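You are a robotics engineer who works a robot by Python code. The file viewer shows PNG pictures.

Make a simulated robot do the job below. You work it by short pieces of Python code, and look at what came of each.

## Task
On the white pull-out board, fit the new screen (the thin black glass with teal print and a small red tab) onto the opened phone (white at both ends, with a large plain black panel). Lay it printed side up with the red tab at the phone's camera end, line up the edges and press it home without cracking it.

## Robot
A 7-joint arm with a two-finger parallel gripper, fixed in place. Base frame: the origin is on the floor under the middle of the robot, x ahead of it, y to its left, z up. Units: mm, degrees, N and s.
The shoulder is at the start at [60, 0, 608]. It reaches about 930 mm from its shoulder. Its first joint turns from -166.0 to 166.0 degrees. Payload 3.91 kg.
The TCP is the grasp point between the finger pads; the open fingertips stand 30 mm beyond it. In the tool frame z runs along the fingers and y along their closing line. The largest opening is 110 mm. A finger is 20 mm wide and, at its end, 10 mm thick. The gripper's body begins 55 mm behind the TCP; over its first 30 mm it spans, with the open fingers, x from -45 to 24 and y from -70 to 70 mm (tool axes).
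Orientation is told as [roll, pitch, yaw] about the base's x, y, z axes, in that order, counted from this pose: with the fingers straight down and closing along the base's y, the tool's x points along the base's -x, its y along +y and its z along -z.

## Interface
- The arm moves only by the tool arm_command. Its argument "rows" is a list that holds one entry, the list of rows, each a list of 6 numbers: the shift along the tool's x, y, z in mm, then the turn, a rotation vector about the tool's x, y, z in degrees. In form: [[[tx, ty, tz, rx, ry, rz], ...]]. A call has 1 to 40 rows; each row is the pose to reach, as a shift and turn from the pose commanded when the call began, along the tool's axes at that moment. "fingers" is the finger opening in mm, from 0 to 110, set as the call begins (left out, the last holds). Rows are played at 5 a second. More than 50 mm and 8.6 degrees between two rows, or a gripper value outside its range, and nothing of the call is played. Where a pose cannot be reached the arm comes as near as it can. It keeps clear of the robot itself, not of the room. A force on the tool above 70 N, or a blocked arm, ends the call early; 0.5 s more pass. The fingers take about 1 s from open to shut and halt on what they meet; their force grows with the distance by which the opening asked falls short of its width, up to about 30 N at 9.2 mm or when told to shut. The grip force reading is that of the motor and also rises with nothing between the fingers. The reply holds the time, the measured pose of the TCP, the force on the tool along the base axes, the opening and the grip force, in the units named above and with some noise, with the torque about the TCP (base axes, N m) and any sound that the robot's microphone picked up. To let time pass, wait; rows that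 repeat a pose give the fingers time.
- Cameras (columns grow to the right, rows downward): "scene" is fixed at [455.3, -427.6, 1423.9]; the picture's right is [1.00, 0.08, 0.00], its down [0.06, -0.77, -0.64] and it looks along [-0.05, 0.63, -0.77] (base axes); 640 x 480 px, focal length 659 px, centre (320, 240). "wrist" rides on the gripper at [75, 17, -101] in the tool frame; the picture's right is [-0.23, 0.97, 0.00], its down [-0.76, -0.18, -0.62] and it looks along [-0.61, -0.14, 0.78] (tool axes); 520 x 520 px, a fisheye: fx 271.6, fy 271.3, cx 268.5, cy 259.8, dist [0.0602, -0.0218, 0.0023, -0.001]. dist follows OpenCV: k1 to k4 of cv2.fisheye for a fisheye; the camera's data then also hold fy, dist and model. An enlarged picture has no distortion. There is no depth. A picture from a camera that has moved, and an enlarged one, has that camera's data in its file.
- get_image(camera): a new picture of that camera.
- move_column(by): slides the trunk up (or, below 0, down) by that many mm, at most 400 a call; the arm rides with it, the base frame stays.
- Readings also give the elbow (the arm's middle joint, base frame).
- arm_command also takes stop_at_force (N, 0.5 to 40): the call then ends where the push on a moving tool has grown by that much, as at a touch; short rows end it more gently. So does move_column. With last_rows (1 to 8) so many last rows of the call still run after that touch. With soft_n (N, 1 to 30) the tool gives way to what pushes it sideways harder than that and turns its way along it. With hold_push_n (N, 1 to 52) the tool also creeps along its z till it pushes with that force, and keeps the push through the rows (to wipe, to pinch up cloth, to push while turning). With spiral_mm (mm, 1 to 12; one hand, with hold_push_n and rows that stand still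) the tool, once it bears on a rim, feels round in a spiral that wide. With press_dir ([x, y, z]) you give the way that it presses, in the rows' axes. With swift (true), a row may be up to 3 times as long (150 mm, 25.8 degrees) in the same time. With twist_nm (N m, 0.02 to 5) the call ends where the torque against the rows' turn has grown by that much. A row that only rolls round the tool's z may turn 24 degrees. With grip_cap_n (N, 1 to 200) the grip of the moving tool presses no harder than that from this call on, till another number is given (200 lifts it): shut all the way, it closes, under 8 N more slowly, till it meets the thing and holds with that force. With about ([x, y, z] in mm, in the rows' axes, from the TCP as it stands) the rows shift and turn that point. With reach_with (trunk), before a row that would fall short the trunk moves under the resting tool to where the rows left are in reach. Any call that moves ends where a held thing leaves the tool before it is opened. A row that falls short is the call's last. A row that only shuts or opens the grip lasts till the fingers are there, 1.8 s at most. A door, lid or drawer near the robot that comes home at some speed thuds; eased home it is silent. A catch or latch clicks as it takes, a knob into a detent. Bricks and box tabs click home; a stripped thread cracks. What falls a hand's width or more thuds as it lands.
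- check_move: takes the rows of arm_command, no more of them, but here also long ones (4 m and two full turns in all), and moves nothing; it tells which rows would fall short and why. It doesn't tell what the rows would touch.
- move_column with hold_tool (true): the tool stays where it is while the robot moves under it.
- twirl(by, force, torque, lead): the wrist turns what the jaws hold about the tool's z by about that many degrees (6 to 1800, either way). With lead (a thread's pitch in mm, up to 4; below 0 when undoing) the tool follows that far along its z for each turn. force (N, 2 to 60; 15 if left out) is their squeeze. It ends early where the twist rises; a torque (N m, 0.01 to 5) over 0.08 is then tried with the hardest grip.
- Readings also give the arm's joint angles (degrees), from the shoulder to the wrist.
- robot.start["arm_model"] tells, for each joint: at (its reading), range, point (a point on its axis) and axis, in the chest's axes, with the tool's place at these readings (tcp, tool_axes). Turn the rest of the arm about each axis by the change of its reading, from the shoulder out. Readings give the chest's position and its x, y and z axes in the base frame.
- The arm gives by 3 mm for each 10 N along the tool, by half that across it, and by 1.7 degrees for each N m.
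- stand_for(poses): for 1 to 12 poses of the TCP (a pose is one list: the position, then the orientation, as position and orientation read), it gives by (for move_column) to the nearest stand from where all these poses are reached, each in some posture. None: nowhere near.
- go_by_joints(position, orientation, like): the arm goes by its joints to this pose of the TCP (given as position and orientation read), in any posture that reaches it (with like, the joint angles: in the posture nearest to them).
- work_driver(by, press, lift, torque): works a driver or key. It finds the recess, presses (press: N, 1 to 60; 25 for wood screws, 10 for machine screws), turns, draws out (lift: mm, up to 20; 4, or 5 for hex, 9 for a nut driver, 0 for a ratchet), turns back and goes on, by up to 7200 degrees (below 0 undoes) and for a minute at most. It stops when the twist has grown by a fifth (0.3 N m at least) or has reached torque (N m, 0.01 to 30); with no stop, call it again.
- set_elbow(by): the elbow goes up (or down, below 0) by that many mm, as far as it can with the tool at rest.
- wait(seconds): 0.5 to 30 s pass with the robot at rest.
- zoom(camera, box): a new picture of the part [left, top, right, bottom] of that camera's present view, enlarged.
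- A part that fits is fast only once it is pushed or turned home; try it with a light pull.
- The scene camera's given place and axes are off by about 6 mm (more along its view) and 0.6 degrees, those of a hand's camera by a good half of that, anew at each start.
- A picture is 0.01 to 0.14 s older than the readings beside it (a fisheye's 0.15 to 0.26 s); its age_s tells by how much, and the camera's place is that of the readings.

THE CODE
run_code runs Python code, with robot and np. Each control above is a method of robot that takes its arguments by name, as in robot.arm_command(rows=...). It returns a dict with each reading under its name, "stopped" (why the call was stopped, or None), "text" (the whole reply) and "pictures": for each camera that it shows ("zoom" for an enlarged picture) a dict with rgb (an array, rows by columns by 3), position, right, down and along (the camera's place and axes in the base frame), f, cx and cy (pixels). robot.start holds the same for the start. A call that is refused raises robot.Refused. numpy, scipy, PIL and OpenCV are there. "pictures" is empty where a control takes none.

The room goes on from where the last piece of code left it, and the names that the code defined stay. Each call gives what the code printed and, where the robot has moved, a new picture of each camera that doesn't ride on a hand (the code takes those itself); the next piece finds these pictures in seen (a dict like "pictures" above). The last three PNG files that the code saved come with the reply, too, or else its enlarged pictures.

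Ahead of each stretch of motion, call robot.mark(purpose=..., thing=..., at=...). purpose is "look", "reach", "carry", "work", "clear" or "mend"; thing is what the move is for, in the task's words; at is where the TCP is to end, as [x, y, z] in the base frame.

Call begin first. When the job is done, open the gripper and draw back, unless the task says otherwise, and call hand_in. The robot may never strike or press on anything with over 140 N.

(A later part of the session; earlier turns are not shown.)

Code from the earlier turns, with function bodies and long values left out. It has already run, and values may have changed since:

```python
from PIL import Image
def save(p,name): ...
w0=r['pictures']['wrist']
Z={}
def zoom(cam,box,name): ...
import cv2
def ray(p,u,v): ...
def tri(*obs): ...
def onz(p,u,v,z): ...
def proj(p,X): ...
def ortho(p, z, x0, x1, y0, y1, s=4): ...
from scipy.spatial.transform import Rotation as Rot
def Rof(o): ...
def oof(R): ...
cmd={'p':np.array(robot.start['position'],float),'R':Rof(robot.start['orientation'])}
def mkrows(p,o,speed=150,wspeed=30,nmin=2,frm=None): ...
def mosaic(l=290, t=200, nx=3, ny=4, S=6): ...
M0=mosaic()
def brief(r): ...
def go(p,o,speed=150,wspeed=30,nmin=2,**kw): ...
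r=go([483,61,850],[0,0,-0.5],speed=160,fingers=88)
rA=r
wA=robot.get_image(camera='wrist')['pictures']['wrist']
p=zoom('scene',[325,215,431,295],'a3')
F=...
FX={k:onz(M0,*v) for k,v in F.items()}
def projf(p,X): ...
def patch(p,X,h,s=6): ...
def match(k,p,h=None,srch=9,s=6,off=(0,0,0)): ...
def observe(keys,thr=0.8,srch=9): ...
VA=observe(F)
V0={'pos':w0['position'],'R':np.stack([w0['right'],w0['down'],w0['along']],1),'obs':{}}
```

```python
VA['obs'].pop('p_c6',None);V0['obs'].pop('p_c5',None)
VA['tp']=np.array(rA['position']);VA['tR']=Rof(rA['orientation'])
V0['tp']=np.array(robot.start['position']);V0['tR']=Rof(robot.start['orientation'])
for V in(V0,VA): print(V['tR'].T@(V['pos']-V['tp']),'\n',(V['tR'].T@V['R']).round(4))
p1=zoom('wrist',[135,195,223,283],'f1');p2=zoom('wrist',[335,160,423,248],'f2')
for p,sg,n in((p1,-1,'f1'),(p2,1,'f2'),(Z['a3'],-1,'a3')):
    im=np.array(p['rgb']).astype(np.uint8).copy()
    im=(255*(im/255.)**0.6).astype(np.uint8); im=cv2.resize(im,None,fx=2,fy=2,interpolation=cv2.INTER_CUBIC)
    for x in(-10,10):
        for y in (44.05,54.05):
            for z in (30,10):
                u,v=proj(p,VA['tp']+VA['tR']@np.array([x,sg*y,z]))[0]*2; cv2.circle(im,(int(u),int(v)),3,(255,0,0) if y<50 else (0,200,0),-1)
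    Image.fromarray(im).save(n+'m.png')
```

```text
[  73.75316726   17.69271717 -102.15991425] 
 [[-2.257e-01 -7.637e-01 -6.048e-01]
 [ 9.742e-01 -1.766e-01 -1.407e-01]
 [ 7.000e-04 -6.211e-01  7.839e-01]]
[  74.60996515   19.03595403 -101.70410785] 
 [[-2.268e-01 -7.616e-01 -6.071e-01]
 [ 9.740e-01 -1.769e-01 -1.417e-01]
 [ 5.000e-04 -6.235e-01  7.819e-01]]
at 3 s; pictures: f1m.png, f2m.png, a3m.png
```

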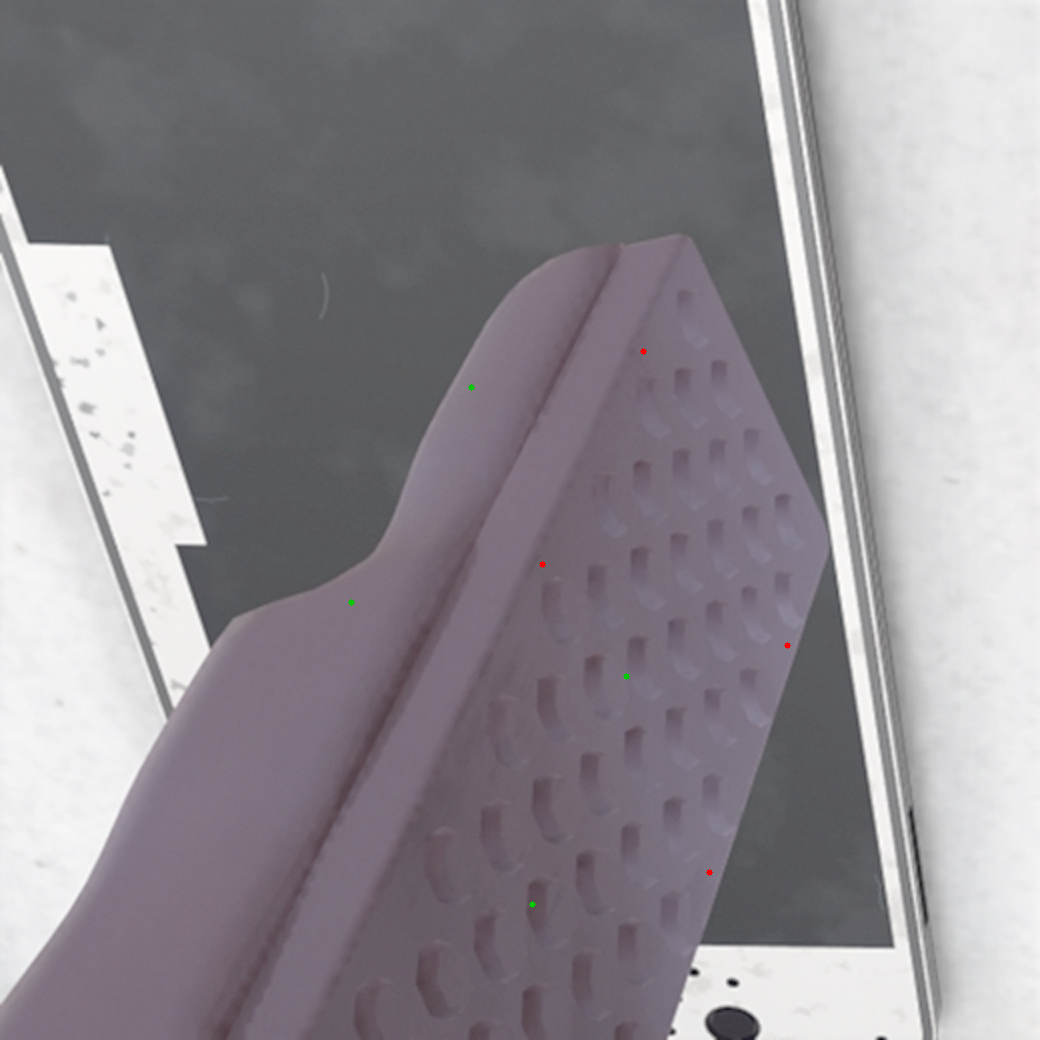

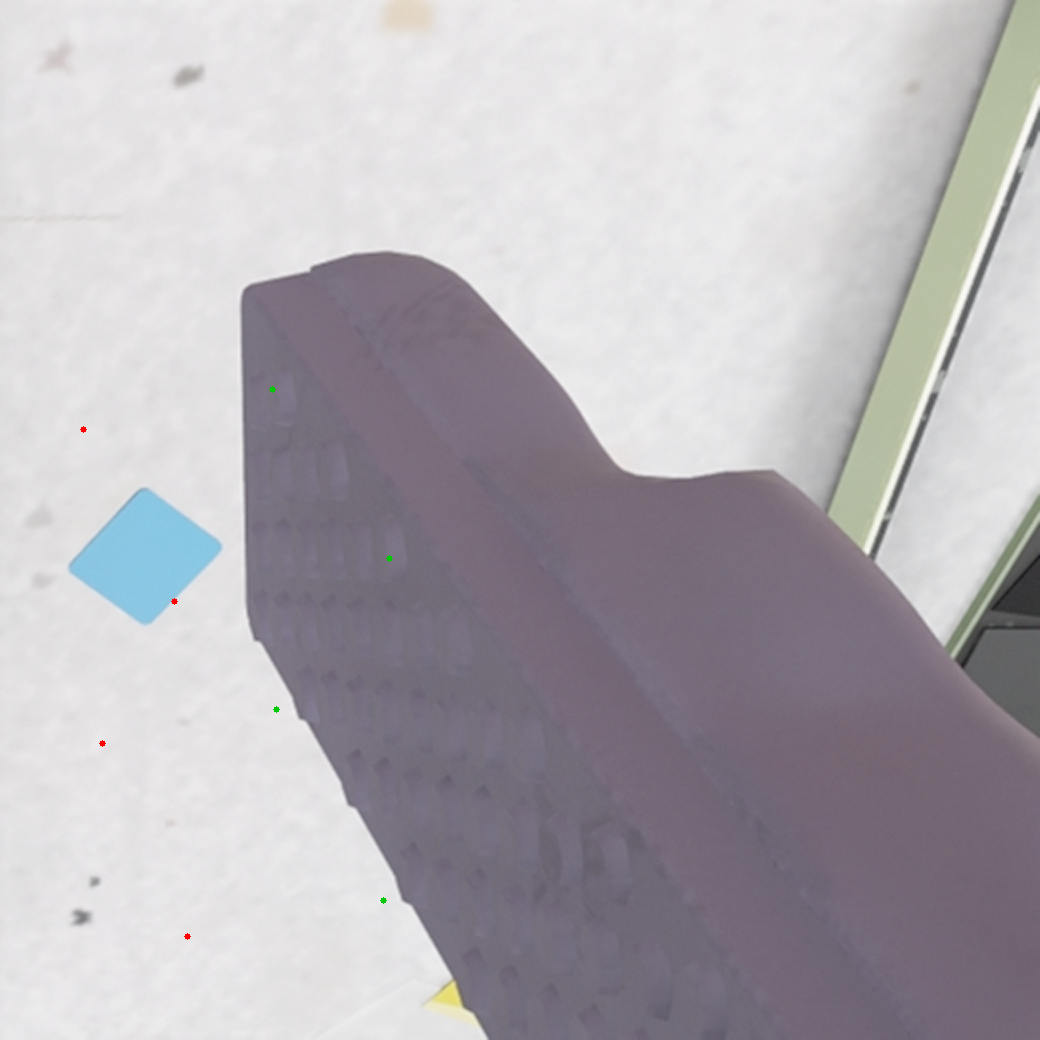

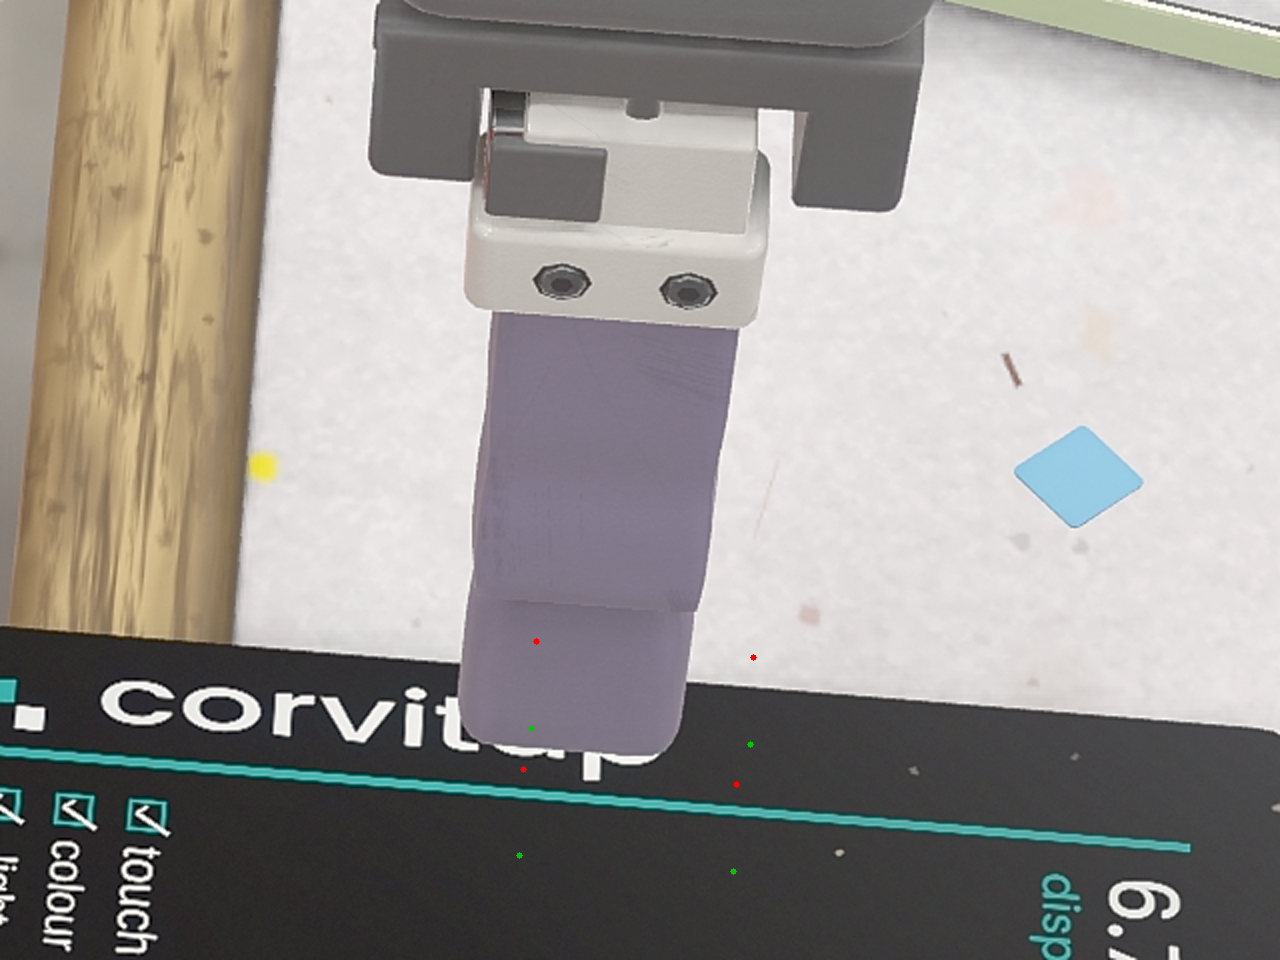

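```python
from scipy.optimize import least_squares
def nxy(p,u,v): return np.array([(u-p['cx'])/p['f'],(v-p['cy'])/p['f']])
def orth(M): U,_,Vt=np.linalg.svd(M); return U@Vt
Rs0=orth(np.stack([M0['right'],M0['down'],M0['along']],1)); Ps0=np.array(M0['position'])
views=[V0,VA]
tipobs=[(1,-1,88.1,nxy(p1,344,115.5)),(-1,-1,88.1,nxy(p1,416,270)),(1,1,88.1,nxy(p2,120.5,144)),(-1,1,88.1,nxy(p2,123.5,311)),(1,-1,109.9,nxy(Z['zw1'],338,81.5)),(-1,-1,109.9,nxy(Z['zw1'],383.5,165))]
scenetip=[(1,88.1,nxy(Z['a3'],284,374.5))]
touch=[]
keys=list(F)
def BA(verbose=True):
    Rc0=orth(np.mean([V['tR'].T@V['R'] for V in views],0)); Pc0=np.mean([V['tR'].T@(V['pos']-V['tp']) for V in views]+[np.array([75,17,-101.])]*3,0)
    def unpack(x):
        S=dict(Ps=Ps0+x[:3],Rs=Rot.from_rotvec(x[3:6],degrees=True).as_matrix()@Rs0,Pc=Pc0+x[6:9],Rc=Rot.from_rotvec(x[9:12],degrees=True).as_matrix()@Rc0,fw=x[12],fo=x[13],zb=726+x[14])
        S['T']=[(V['tp']+x[15+6*i:18+6*i],Rot.from_rotvec(x[18+6*i:21+6*i],degrees=True).as_matrix()@V['tR']) for i,V in enumerate(views)]
        n=15+6*len(views); S['X']={k:FX[k]+x[n+3*i:n+3*i+3] for i,k in enumerate(keys)}
        return S
    def pr(P,R,X): c=R.T@(X-P); return c[:2]/c[2]
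    def res(x):
        S=unpack(x); r=[x[:3]/7,x[3:6]/0.6,x[6:9]/4,x[9:12]/0.35,[x[12]/0.3,(x[13]-0.3)/0.4]]
        for k in keys:
            r.append((pr(S['Ps'],S['Rs'],S['X'][k])-nxy(M0,*F[k][:2]))/0.0001)
            if k[0]=='b': r.append([(S['X'][k][2]-S['zb'])/(0.4 if k in('b_blue','b_8','b_yel') else 0.07)])
            r.append([(S['X'][k][2]-FX[k][2])/100])
        for i,V in enumerate(views):
            tp,tR=S['T'][i]; P=tp+tR@S['Pc'];R=tR@S['Rc']
            r+= [x[15+6*i:18+6*i]/0.5,x[18+6*i:21+6*i]/0.12,(tp+tR@Pc0-V['pos'])/0.5,Rot.from_matrix(tR@Rc0@orth(V['R']).T).as_rotvec(degrees=True)/0.12]
            for k,xy in V['obs'].items(): r.append((pr(P,R,S['X'][k])-xy)/0.0005)
        for sx,sy,g,xy in tipobs: r.append((pr(S['Pc'],S['Rc'],np.array([sx*(10+S['fw']),sy*(g/2+S['fo']),30]))-xy)/0.002)
        for i,g,xy in scenetip:
            tp,tR=S['T'][i]; r.append((pr(S['Ps'],S['Rs'],tp+tR@np.array([0,-g/2-9,29]))-xy)/np.array([0.0004,0.002]))
        for zt in touch: r.append([(S['zb']-zt)/0.4])
        return np.concatenate(r)
    o=least_squares(res,np.zeros(15+6*len(views)+3*len(keys)),loss='soft_l1',f_scale=2.)
    S=unpack(o.x)
    if verbose:
        sd=np.sqrt(np.diag(np.linalg.inv(o.jac.T@o.jac)))
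        print('cost',o.cost,len(o.fun),len(o.x));print(o.x[:15].round(2));print(sd[:15].round(2));print(o.x[15:15+6*len(views)].round(2).reshape(-1,6));print(o.fun[-16:].round(1))
        for k in keys: print(k,S['X'][k].round(2),round(S['X'][k][2]-S['zb'],2))
    return S
S=BA()
```

```text
cost 15.023334202457873 242 123
[ 2.97 -3.81 11.48 -0.96 -0.38  0.17 -7.14 -5.72  2.56  0.02 -0.3  -0.08
 -0.32  0.64 -4.35]
[1.59 2.26 2.26 0.15 0.1  0.13 0.5  0.41 0.7  0.14 0.13 0.11 0.14 0.26
 0.88]
[[ 0.57 -0.01  0.5  -0.02  0.03  0.  ]
 [-0.09  0.87  0.03 -0.    0.   -0.03]]
[-0.1 -0.1  0.2 -0.1 -0.1 -0.4 -0.1  0.2 -0.2 -0.2  0.1 -0.7  0.   2.
 -0.  -0.4]
s_wsq [426.26  76.28 726.06] 4.41
s_c1 [425.81  62.74 726.12] 4.48
s_c3 [442.    62.78 725.83] 4.18
s_p [493.45  77.65 724.93] 3.29
s_v [462.57  77.74 725.49] 3.85
s_67 [550.38  61.27 724.  ] 2.35
s_in [550.25  44.41 724.04] 2.4
s_unit [541.23  37.14 724.18] 2.54
s_sp [489.16  32.44 725.09] 3.45
s_light [428.45  48.99 726.12] 4.47
b_yel [451.52 115.07 721.61] -0.04
b_blue [543.76 121.75 721.75] 0.11
b_1 [498.74 127.64 721.64] -0.0
b_2 [513.8   99.64 721.66] 0.01
b_3 [583.69 113.78 721.65] 0.0
b_4 [609.89  80.12 721.65] -0.0
b_5 [643.78  56.61 721.65] -0.0
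b_6 [641.41  20.24 721.65] 0.0
b_7 [497.53 145.76 721.64] -0.01
b_8 [536.07 136.56 721.58] -0.07
p_dot [452.62 -63.44 729.61] 7.96
p_qr [471.23  -9.6  729.35] 7.7
p_c1 [486.24  -8.63 729.16] 7.52
p_c2 [472.25 -60.46 729.33] 7.68
p_c3 [480.47 -63.01 729.3 ] 7.66
p_c4 [503.85 -73.29 728.91] 7.27
p_c5 [534.27 -81.3  728.58] 6.93
p_cam [604.88 -58.79 727.63] 5.98
p_d2 [611.62 -43.91 727.54] 5.89
p_d3 [ 594.69 -105.63  734.  ] 12.35
p_c6 [590.97 -66.69 734.  ] 12.35
p_c7 [598.4  -38.51 727.75] 6.11
at 3 s; pictures: none, as the robot has not moved
```

```python
def corr_scene(p):
    q=dict(p);q.update(position=S['Ps'],right=S['Rs'][:,0],down=S['Rs'][:,1],along=S['Rs'][:,2]);return q
def corr_wrist(p,T):
    tp,tR=T;R=tR@S['Rc'];q=dict(p);q.update(position=tp+tR@S['Pc'],right=R[:,0],down=R[:,1],along=R[:,2]);return q
def planefit(pre):
    P=np.array([S['X'][k] for k in keys if k[0]==pre and any(k in V['obs'] for V in views)])
    c,*_=np.linalg.lstsq(np.c_[P[:,:2],np.ones(len(P))],P[:,2],rcond=None); return c
def frame(c,x,y,yaw):
    n=np.array([-c[0],-c[1],1]);n/=np.linalg.norm(n); a=np.radians(yaw)
    ex=np.array([np.cos(a),np.sin(a),c[0]*np.cos(a)+c[1]*np.sin(a)]);ex/=np.linalg.norm(ex)
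    return np.array([x,y,c@[x,y,1]]),np.stack([ex,np.cross(n,ex),n],1)
def fortho(p,Fr,dz=0,xr=(-90,90),yr=(-45,45),s=8):
    xs=np.arange(xr[0],xr[1],1/s); ys=np.arange(yr[1],yr[0],-1/s);A,B=np.meshgrid(xs,ys)
    P=Fr[0]+np.stack([A.ravel(),B.ravel(),np.full(A.size,dz)],1)@Fr[1].T
    uv=proj(p,P).reshape(A.shape+(2,)).astype(np.float32)-0.5
    return cv2.remap(np.asarray(p['rgb']).astype(np.uint8),uv[...,0],uv[...,1],cv2.INTER_CUBIC)
cs,cp=planefit('s'),planefit('p');print(np.degrees(cs[:2]),np.degrees(cp[:2]))
Fs=frame(cs,491,51,0);Fp=frame(cp,532,-57,-15)
Mc=corr_scene(M0)
def grid(im,xr=(-90,90),yr=(-45,45),s=8):
    im=im.copy()
    for x in range(int(xr[0]),int(xr[1])+1):
        cv2.line(im,(int((x-xr[0])*s),0),(int((x-xr[0])*s),14 if x%5==0 else 6),(255,0,0),1)
        if x%10==0: cv2.putText(im,str(x),(int((x-xr[0])*s),27),0,0.4,(255,0,0))
    for y in range(int(yr[0]),int(yr[1])+1):
        cv2.line(im,(0,int((yr[1]-y)*s)),(14 if y%5==0 else 6,int((yr[1]-y)*s)),(255,0,0),1)
        if y%10==0: cv2.putText(im,str(y),(16,int((yr[1]-y)*s)),0,0.4,(255,0,0))
    return im
Image.fromarray(np.vstack([grid(fortho(Mc,Fs)),grid(fortho(Mc,Fp))])).save('o.png')
Image.fromarray(np.vstack([grid(fortho(corr_wrist(Z['a1'],S['T'][1]),Fs)),grid(fortho(corr_wrist(Z['a2'],S['T'][1]),Fp))])).save('o2.png')
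```

```text
[-0.97627924 -0.10511886] [-0.73885349 -0.01311062]
at 3 s; pictures: o.png, o2.png
```

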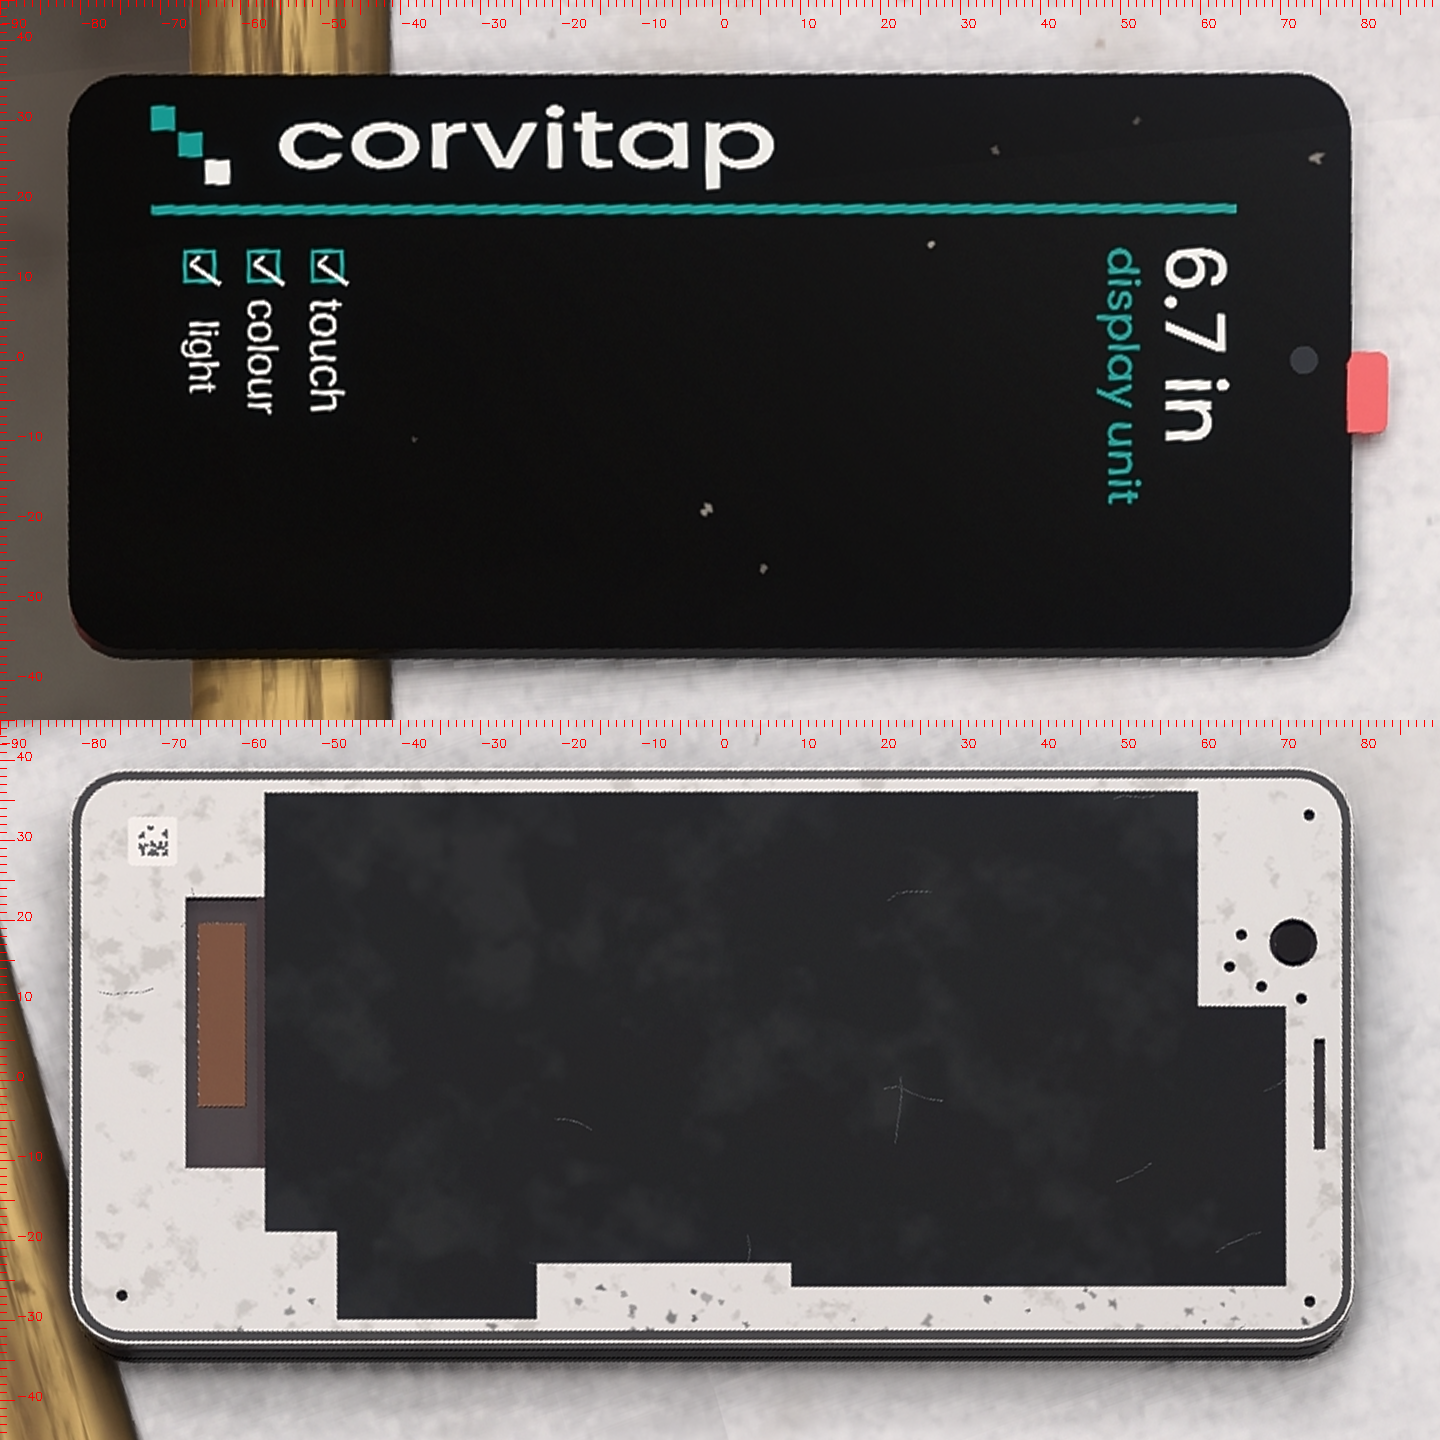

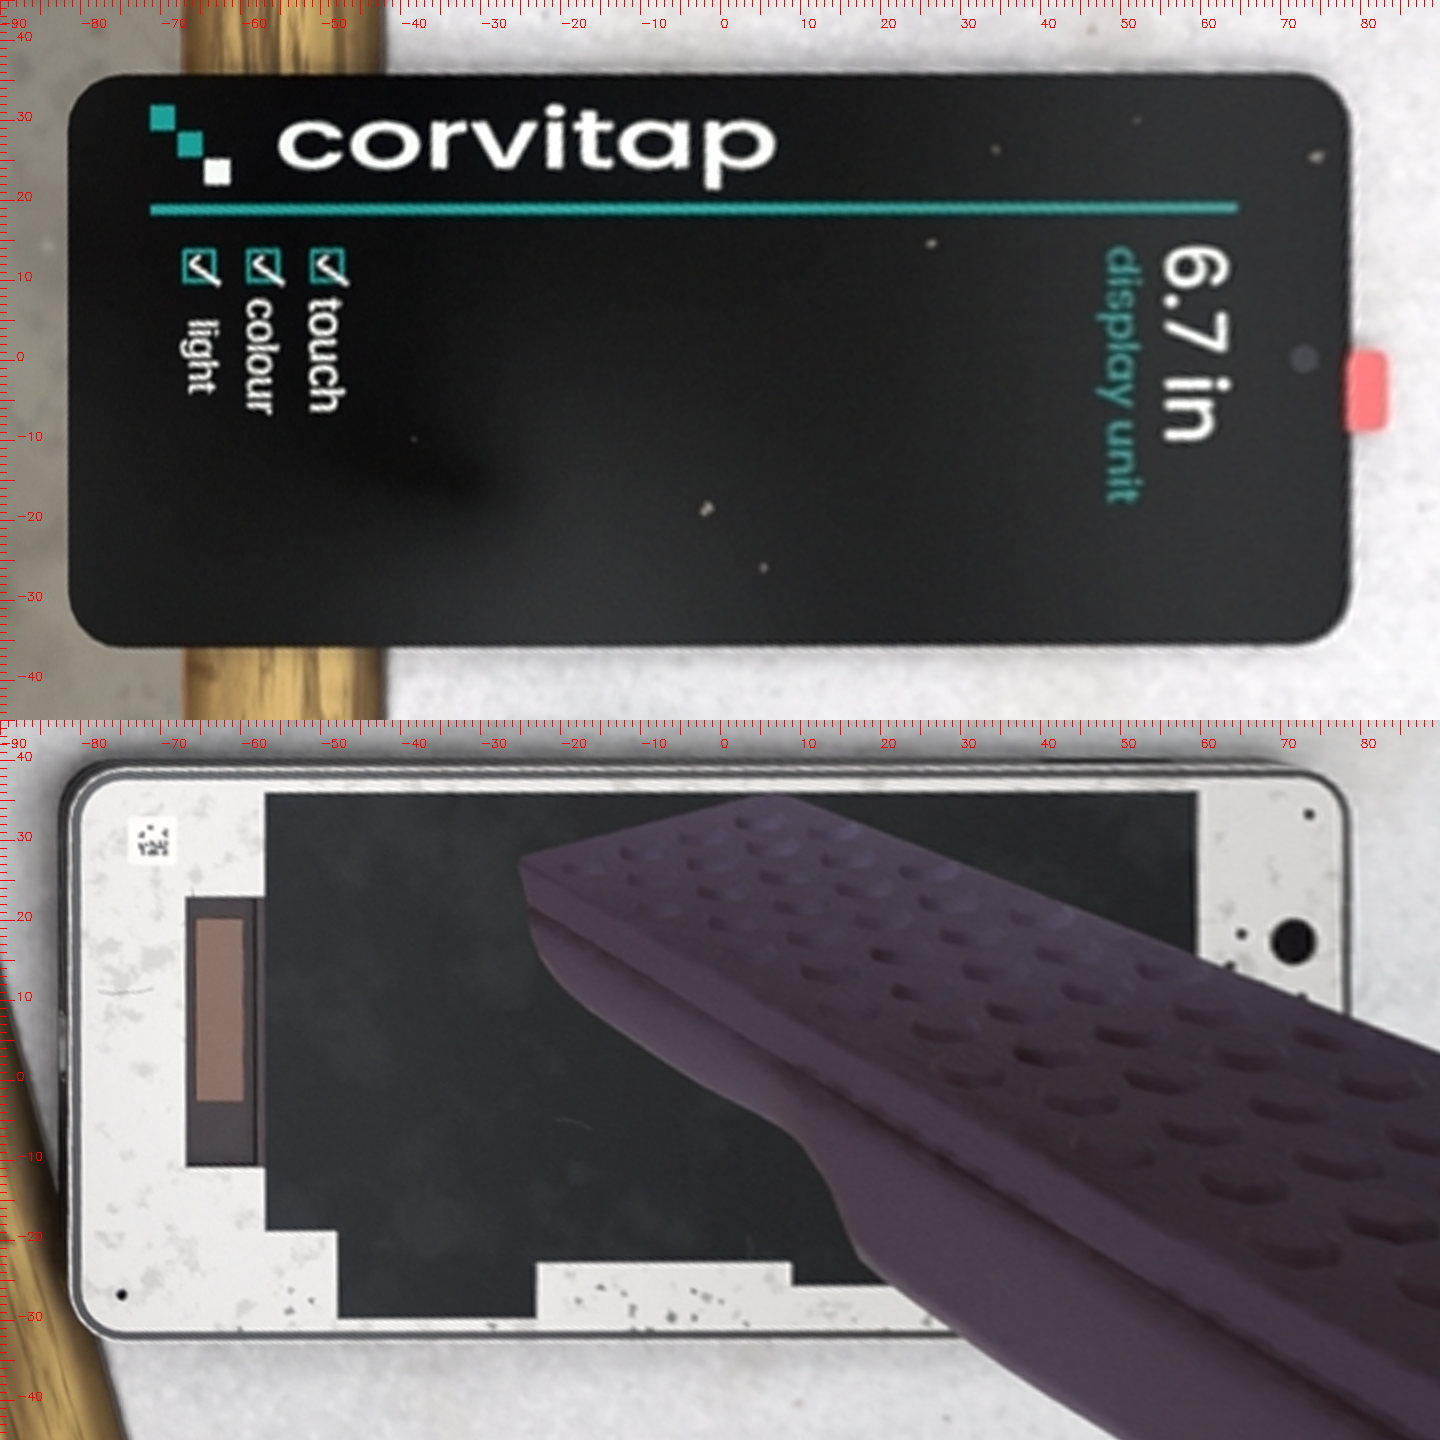

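```python
r=go([490.2,51,768],[0,1.0,0.07],speed=90,fingers=80); brief(r); rB=r
import io,contextlib
def quiet(f,*a,**k):
    with contextlib.redirect_stdout(io.StringIO()): return f(*a,**k)
VB=observe(F,srch=9,thr=0.9);VB['tp']=np.array(r['position']);VB['tR']=Rof(r['orientation'])
g=robot.get_image(camera='wrist');print(g['text']);wB=g['pictures']['wrist']; save(wB,'wB.png')
p=zoom('scene',[320,260,426,340],'b3')
```

```text
{'time_s': 4.4, 'position': [488.7, 49.1, 768.5], 'orientation': [-0.1, 0.9, 0.1], 'contact_force': [-0.7, -0.3, 0.3], 'moment': [0.02, 0.01, -0.02], 'finger_gap': 80.0, 'grip_force': 0.0, 'stopped': None}
s_wsq 0.98 [-1.34 -6.04]
s_c1 0.97 [-1.28 -5.5 ]
s_c3 0.95 [-1.77 -5.52]
s_p 0.96 [-3.15 -6.04]
s_v 0.97 [-2.36 -6.23]
s_67 0.97 [-4.06 -5.88]
s_in 0.98 [-4.06 -5.33]
s_unit 0.95 [-3.65 -5.23]
s_sp 0.9 [-2.88 -4.35]
s_light 0.91 [-1.37 -5.  ]
b_yel 0.99 [-1.72 -8.17]
b_blue 0 None
b_1 0.97 [-3.06 -8.39]
b_2 0.4 [-6.82 -1.21]
b_3 0.25 [-3.61  4.92]
b_4 0.35 [-5.57 -1.38]
b_5 0.46 [-2.92 -8.41]
b_6 0.33 [ 1.86 -7.35]
b_7 0 None
b_8 0.25 [8.88 0.16]
p_dot 0.99 [-1.78 -1.72]
p_qr 0.97 [-2.37 -3.04]
p_c1 0.85 [-3.05 -3.43]
p_c2 1.0 [-2.33 -1.34]
p_c3 1.0 [-2.55 -1.17]
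p_c4 1.0 [-3.16 -0.14]
p_c5 0.99 [-4.23  0.86]
p_cam 0.13 [ 7.51 -8.59]
p_d2 0.32 [-8.52 -0.55]
p_d3 0.28 [4.87 8.87]
p_c6 0.58 [4.8  7.64]
p_c7 0.71 [ 6.43 -6.67]
[2.27373675e-13 1.42108547e-14 4.54747351e-13]
taken
at 4 s; pictures: scene, wB.png, b3.png
```

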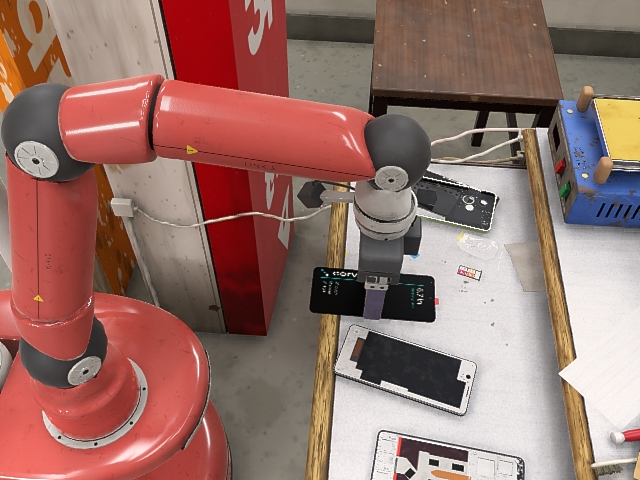

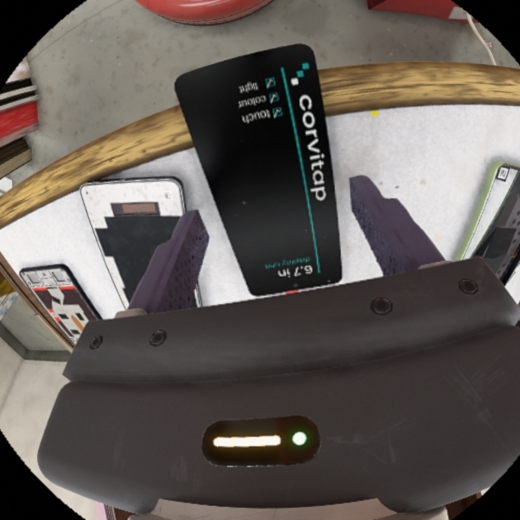

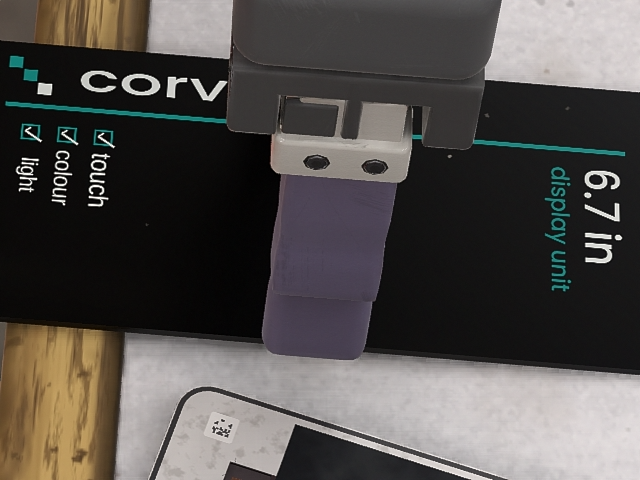

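```python
views.append(VB); scenetip.append((2,80.0,nxy(Z['b3'],313,357)))
S=BA()
for V,T in zip(views,S['T']): print(V['tp'],T[0].round(2),oof(T[1]).round(2), (V['pos']-V['tR']@np.array([75,17,-101])).round(1))
cs,cp=planefit('s'),planefit('p');print(np.degrees(cs[:2]),np.degrees(cp[:2]),S['zb'])
Mc=corr_scene(M0)
def edgepos(prof,rng,sign,s=8):
    g=np.gradient(cv2.GaussianBlur(prof.astype(np.float32).reshape(-1,1),(0,0),1).ravel())*sign
    i=rng[0]+np.argmax(g[rng[0]:rng[1]]); return (i+(g[i-1]-g[i+1])/(2*(g[i-1]+g[i+1]-2*g[i])))/s
Fs=frame(cs,489.8,51,0);Fp=frame(cp,531.7,-53.7,-15)
Image.fromarray(np.vstack([grid(fortho(Mc,Fs)),grid(fortho(Mc,Fp))])).save('o.png')
```

```text
cost 36.754099050825744 292 129
[ 3.06 -7.87 14.81 -1.01 -0.34  0.13 -6.65 -5.6   1.68  0.04 -0.2  -0.05
 -0.26  0.97 -6.51]
[1.54 2.08 2.   0.14 0.1  0.12 0.42 0.35 0.63 0.12 0.12 0.11 0.13 0.24
 0.85]
[[ 0.2   0.15  0.23  0.02  0.12  0.02]
 [ 0.1  -0.22 -1.41 -0.06 -0.01 -0.03]
 [ 0.32  0.8   1.89  0.03 -0.06 -0.02]]
[ 0.1  0.  -0.2 -0.3 -0.3  0.1 -0.4 -0.3  0.2 -0.6  0.2  2.   0.1 -0.6
 -0.2 -1.2]
s_wsq [425.99  75.25 723.95] 4.46
s_c1 [425.54  61.62 724.01] 4.52
s_c3 [441.83  61.7  723.65] 4.16
s_p [493.68  76.53 722.87] 3.38
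s_v [462.56  76.68 723.37] 3.88
s_67 [550.98  60.   721.87] 2.38
s_in [550.82  43.02 721.88] 2.4
s_unit [541.75  35.72 722.06] 2.57
s_sp [489.33  31.05 723.  ] 3.51
s_light [428.17  47.72 724.09] 4.6
b_yel [451.5  114.2  719.54] 0.05
b_blue [544.35 120.91 719.57] 0.08
b_1 [499.03 126.86 719.49] -0.0
b_2 [514.17  98.67 719.5 ] 0.01
b_3 [584.54 112.84 719.49] -0.0
b_4 [610.91  78.92 719.49] -0.0
b_5 [645.02  55.22 719.48] -0.0
b_6 [642.61  18.61 719.49] 0.0
b_7 [497.82 145.11 719.48] -0.01
b_8 [536.62 135.8  719.41] -0.08
p_dot [452.45 -65.48 727.63] 8.14
p_qr [471.24 -11.27 727.31] 7.82
p_c1 [486.35 -10.32 727.15] 7.66
p_c2 [472.21 -62.51 727.36] 7.87
p_c3 [480.48 -65.09 727.33] 7.84
p_c4 [504.05 -75.46 726.97] 7.48
p_c5 [534.67 -83.54 726.61] 7.12
p_cam [605.78 -60.95 725.62] 6.13
p_d2 [612.57 -45.97 725.51] 6.02
p_d3 [ 595.12 -108.99  734.  ] 14.51
p_c6 [591.4  -69.89 734.  ] 14.51
p_c7 [599.27 -40.52 725.72] 6.23
[320.5 267.4 942.4] [320.7  267.55 942.63] [-0.08  0.02 -0.08] [321.7 268.1 943.6]
[483.9  60.3 850.6] [484.    60.08 849.19] [ 0.14  0.09 -0.43] [484.3  62.3 851.3]
[488.7  49.1 768.5] [489.02  49.9  770.39] [-0.07  0.84  0.08] [489.8  50.3 769.5]
[-0.98803175 -0.12282295] [-0.7498406  -0.07680361] 719.4892766514578
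at 4 s; pictures: o.png
```

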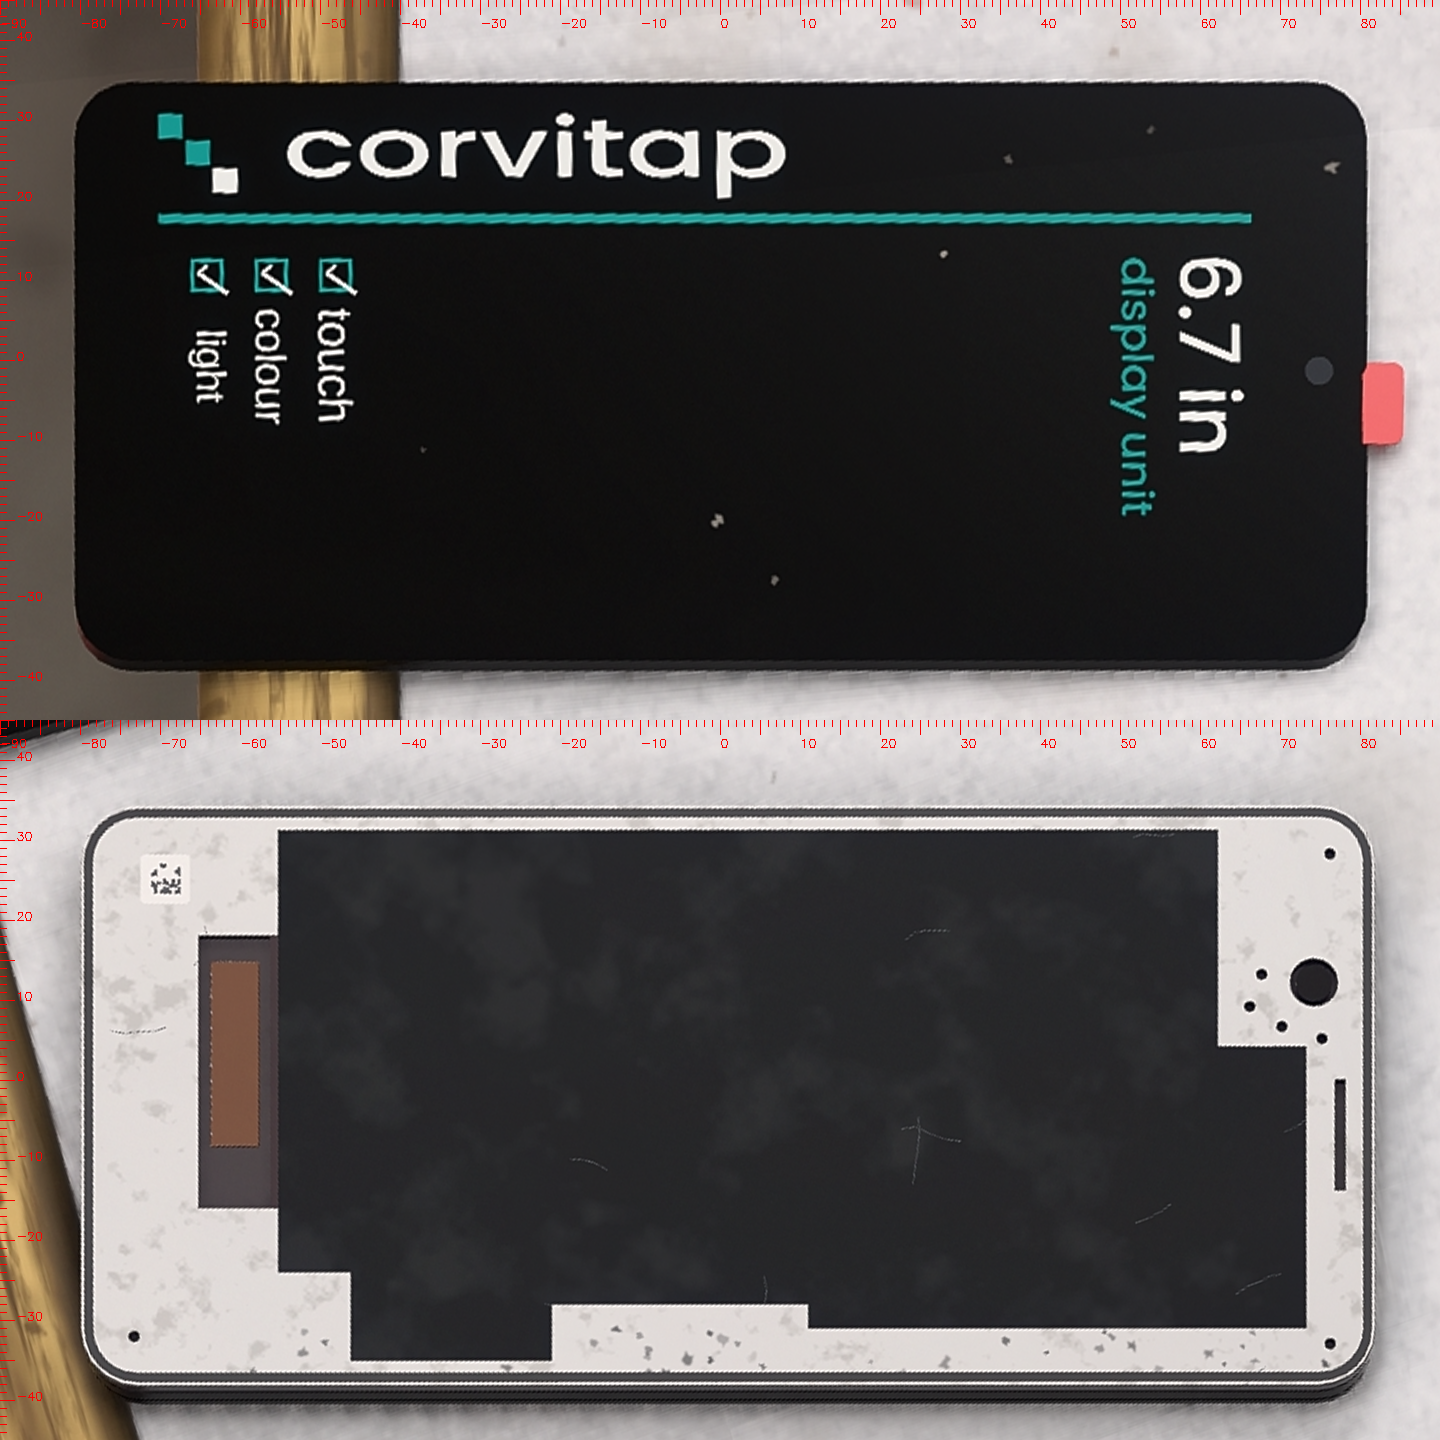

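```python
r=robot.wait(seconds=0.5);brief(r)
VB2=quiet(observe,F,srch=10,thr=0.9);VB2['tp']=np.array(r['position']);VB2['tR']=Rof(r['orientation'])
for k in VB['obs']:
    if k in VB2['obs']: print(k,((VB2['obs'][k]-VB['obs'][k])*1000).round(2))
print(VB['pos'],VB2['pos'])
```

```text
{'time_s': 4.9, 'position': [488.7, 49.2, 768.7], 'orientation': [-0.1, 0.8, 0.1], 'contact_force': [0.3, 0.6, 0.7], 'moment': [-0.02, 0.01, -0.01], 'finger_gap': 80.0, 'grip_force': 0.1, 'stopped': None}
s_wsq [2.31 2.95]
s_c1 [1.37 3.04]
s_c3 [1.29 3.83]
s_p [1.96 4.74]
s_v [2.3  4.52]
s_67 [1.27 4.9 ]
s_in [0.93 4.9 ]
s_unit [0.71 4.91]
s_light [0.82 3.2 ]
b_yel [4.4  3.77]
b_1 [3.68 4.72]
p_dot [-3.42  4.61]
p_qr [-1.17  4.77]
p_c2 [-2.64  4.8 ]
p_c3 [-2.45  4.88]
p_c4 [-2.08  4.91]
p_c5 [-1.6   4.91]
[416.4  67.3 871.6] [416.3  67.4 871.7]
at 5 s; pictures: scene, 137_zoom.png, 138_zoom.png, 139_zoom.png
```

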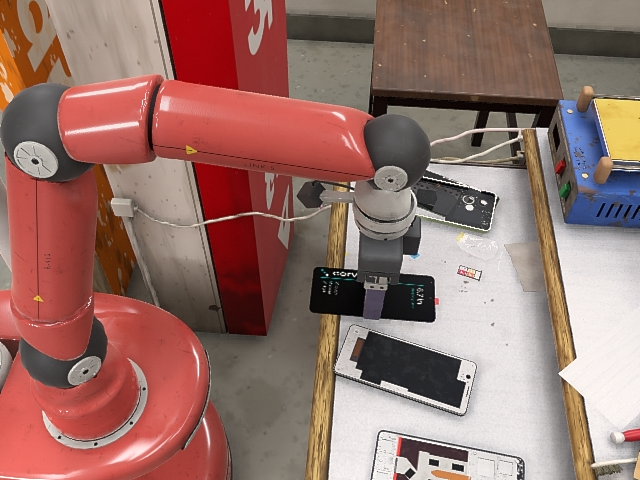

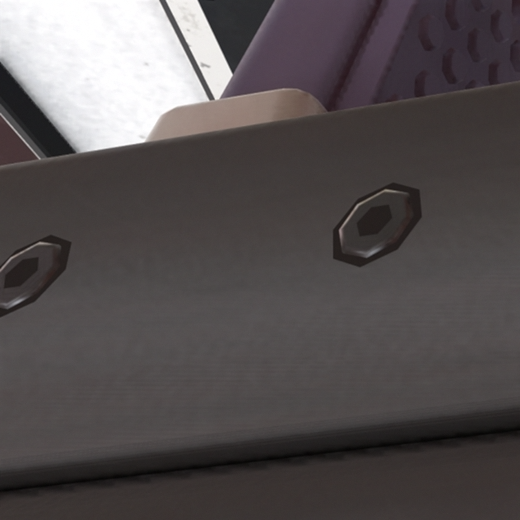

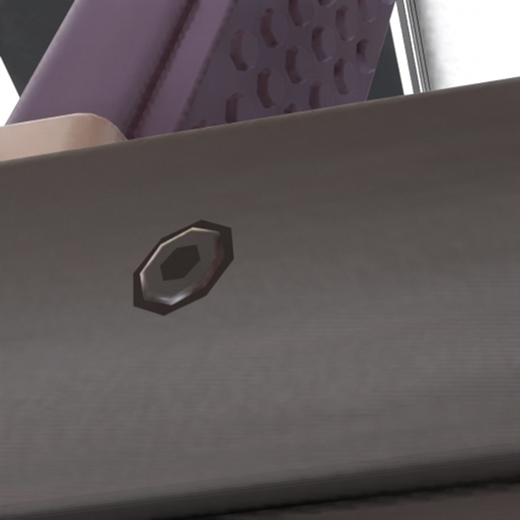

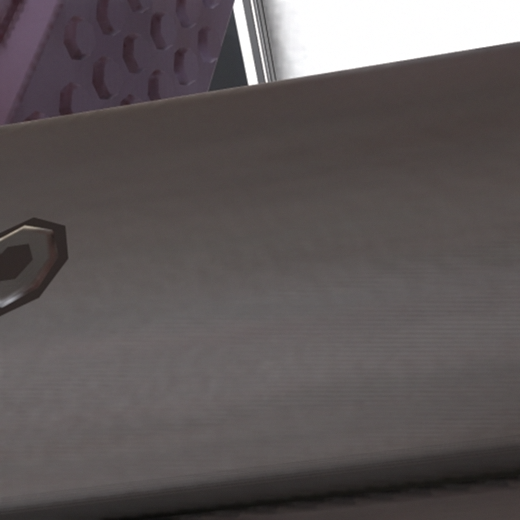

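```python
import inspect
views[:]=[V0,VA,VB2]; VA['sig']=2.5; V0['sig']=0.8; VB2['sig']=0.8
def BA(verbose=True):
    Rc0=orth(np.mean([V['tR'].T@V['R'] for V in views],0)); Pc0=np.mean([V['tR'].T@(V['pos']-V['tp']) for V in views]+[np.array([75,17,-101.])]*3,0)
    def unpack(x):
        S=dict(Ps=Ps0+x[:3],Rs=Rot.from_rotvec(x[3:6],degrees=True).as_matrix()@Rs0,Pc=Pc0+x[6:9],Rc=Rot.from_rotvec(x[9:12],degrees=True).as_matrix()@Rc0,fw=x[12],fo=x[13],zb=726+x[14])
        S['T']=[(V['tp']+x[15+6*i:18+6*i],Rot.from_rotvec(x[18+6*i:21+6*i],degrees=True).as_matrix()@V['tR']) for i,V in enumerate(views)]
        n=15+6*len(views); S['X']={k:FX[k]+x[n+3*i:n+3*i+3] for i,k in enumerate(keys)}
        return S
    def pr(P,R,X): c=R.T@(X-P); return c[:2]/c[2]
    def res(x):
        S=unpack(x); r=[x[:3]/7,x[3:6]/0.6,x[6:9]/4,x[9:12]/0.35,[x[12]/0.3,(x[13]-0.3)/0.4]]
        for k in keys:
            r.append((pr(S['Ps'],S['Rs'],S['X'][k])-nxy(M0,*F[k][:2]))/0.0001)
            if k[0]=='b': r.append([(S['X'][k][2]-S['zb'])/(0.4 if k in('b_blue','b_8','b_yel') else 0.07)])
            r.append([(S['X'][k][2]-S['X']['p_cam'][2])/0.1 if k in('p_d3','p_c6') else (S['X'][k][2]-FX[k][2])/100])
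        for i,V in enumerate(views):
            tp,tR=S['T'][i]; P=tp+tR@S['Pc'];R=tR@S['Rc']
            r+= [x[15+6*i:18+6*i]/V['sig'],x[18+6*i:21+6*i]/0.15,(tp+tR@Pc0-V['pos'])/V['sig'],Rot.from_matrix(tR@Rc0@orth(V['R']).T).as_rotvec(degrees=True)/0.15]
            for k,xy in V['obs'].items(): r.append((pr(P,R,S['X'][k])-xy)/0.0004)
        for sx,sy,g,xy in tipobs: r.append((pr(S['Pc'],S['Rc'],np.array([sx*(10+S['fw']),sy*(g/2+S['fo']),30]))-xy)/0.0015)
        for i,g,xy in scenetip:
            tp,tR=S['T'][i]; r.append((pr(S['Ps'],S['Rs'],tp+tR@np.array([0,-g/2-9,29]))-xy)/np.array([0.002 if i==1 else 0.0004,0.003]))
        return np.concatenate(r)
    o=least_squares(res,np.zeros(15+6*len(views)+3*len(keys)),loss='soft_l1',f_scale=2.)
    S=unpack(o.x)
    sd=np.sqrt(np.diag(np.linalg.inv(o.jac.T@o.jac)))
    print('cost',o.cost,len(o.fun),len(o.x));print(o.x[:15].round(2));print(sd[:15].round(2));print(o.x[15:15+6*len(views)].round(2).reshape(-1,6));print(o.fun[-16:].round(1))
    return S
S=BA()
for V,T in zip(views,S['T']): print(V['tp'],T[0].round(2),oof(T[1]).round(2))
cs,cp=planefit('s'),planefit('p');print(np.degrees(cs[:2]),np.degrees(cp[:2]),S['zb'])
Mc=corr_scene(M0)
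def outline_s(Fr):
    g=fortho(Mc,Fr).astype(float).mean(2)
    L=edgepos(g[200:560].mean(0),(40,110),-1)-90;Rr=edgepos(g[np.r_[200:320,470:560]].mean(0),(1335,1400),1)-90
    t1=45-edgepos(g[:,420:600].mean(1),(50,100),-1);t2=45-edgepos(g[:,1100:1280].mean(1),(50,100),-1)
    w=fortho(corr_wrist(Z['a1'],S['T'][1]),Fr).astype(float).mean(2)
    b=45-edgepos(w[:,420:800].mean(1),(620,690),1);t=45-edgepos(w[:,420:800].mean(1),(50,98),-1)
    return L,Rr,t1,t2,t,b
def outline_p(Fr):
    g=fortho(Mc,Fr).astype(float).mean(2)
    def dark(pr,a,b):
        q=cv2.GaussianBlur(pr.astype(np.float32).reshape(-1,1),(0,0),2.5).ravel();i=a+np.argmin(q[a:b]);return (i+(q[i-1]-q[i+1])/(2*(q[i-1]+q[i+1]-2*q[i])))/8
    return dark(g[160:440].mean(0),65,110)-90,dark(g[160:560].mean(0),1352,1385)-90,45-dark(g[:,150:250].mean(1),60,100),45-dark(g[:,1230:1300].mean(1),60,100),45-edgepos(g[:,600:700].mean(1),(625,648),-1)-0.5,45-edgepos(g[:,1200:1300].mean(1),(625,648),-1)-.5
Fs=frame(cs,489.8,50.5,0);Fp=frame(cp,531.7,-55,-15)
print(np.round(outline_s(Fs),2),np.round(outline_p(Fp),2),Fs[0],Fp[0])
Image.fromarray(np.vstack([grid(fortho(Mc,Fs)),grid(fortho(Mc,Fp))])).resize((900,900)).save('o.png')
```

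```text
cost 19.5051181080797 292 129
[ 2.73 -7.38 14.04 -0.99 -0.36  0.12 -6.47 -5.72  1.49 -0.   -0.24 -0.05
 -0.25  1.07 -5.96]
[1.56 2.21 2.23 0.13 0.09 0.12 0.48 0.38 0.75 0.12 0.12 0.1  0.11 0.28
 0.92]
[[ 0.42 -0.16  0.1   0.01  0.08  0.01]
 [ 0.26 -0.33 -1.49 -0.03 -0.04 -0.04]
 [ 0.22  0.65  0.56  0.04 -0.01 -0.  ]]
[ 0.2  0.2 -0.3 -0.3 -0.2  0.2 -0.3 -0.5  0.3 -0.7  0.2  2.8  0.1 -0.2
 -0.7 -0.4]
[320.5 267.4 942.4] [320.92 267.24 942.5 ] [-0.09 -0.02 -0.09]
[483.9  60.3 850.6] [484.16  59.97 849.11] [ 0.18  0.06 -0.44]
[488.7  49.2 768.7] [488.92  49.85 769.26] [-0.06  0.79  0.1 ]
[-0.99163115 -0.09025076] [-0.73845868 -0.01866708] 720.0429059172583
[-80.6   80.71  35.27  35.33  35.34 -36.71] [-79.36  80.3   34.84  34.95 -35.42 -35.38] [489.8         50.5        723.46314453] [531.7        -55.         727.02039045]
at 5 s; pictures: o.png
```

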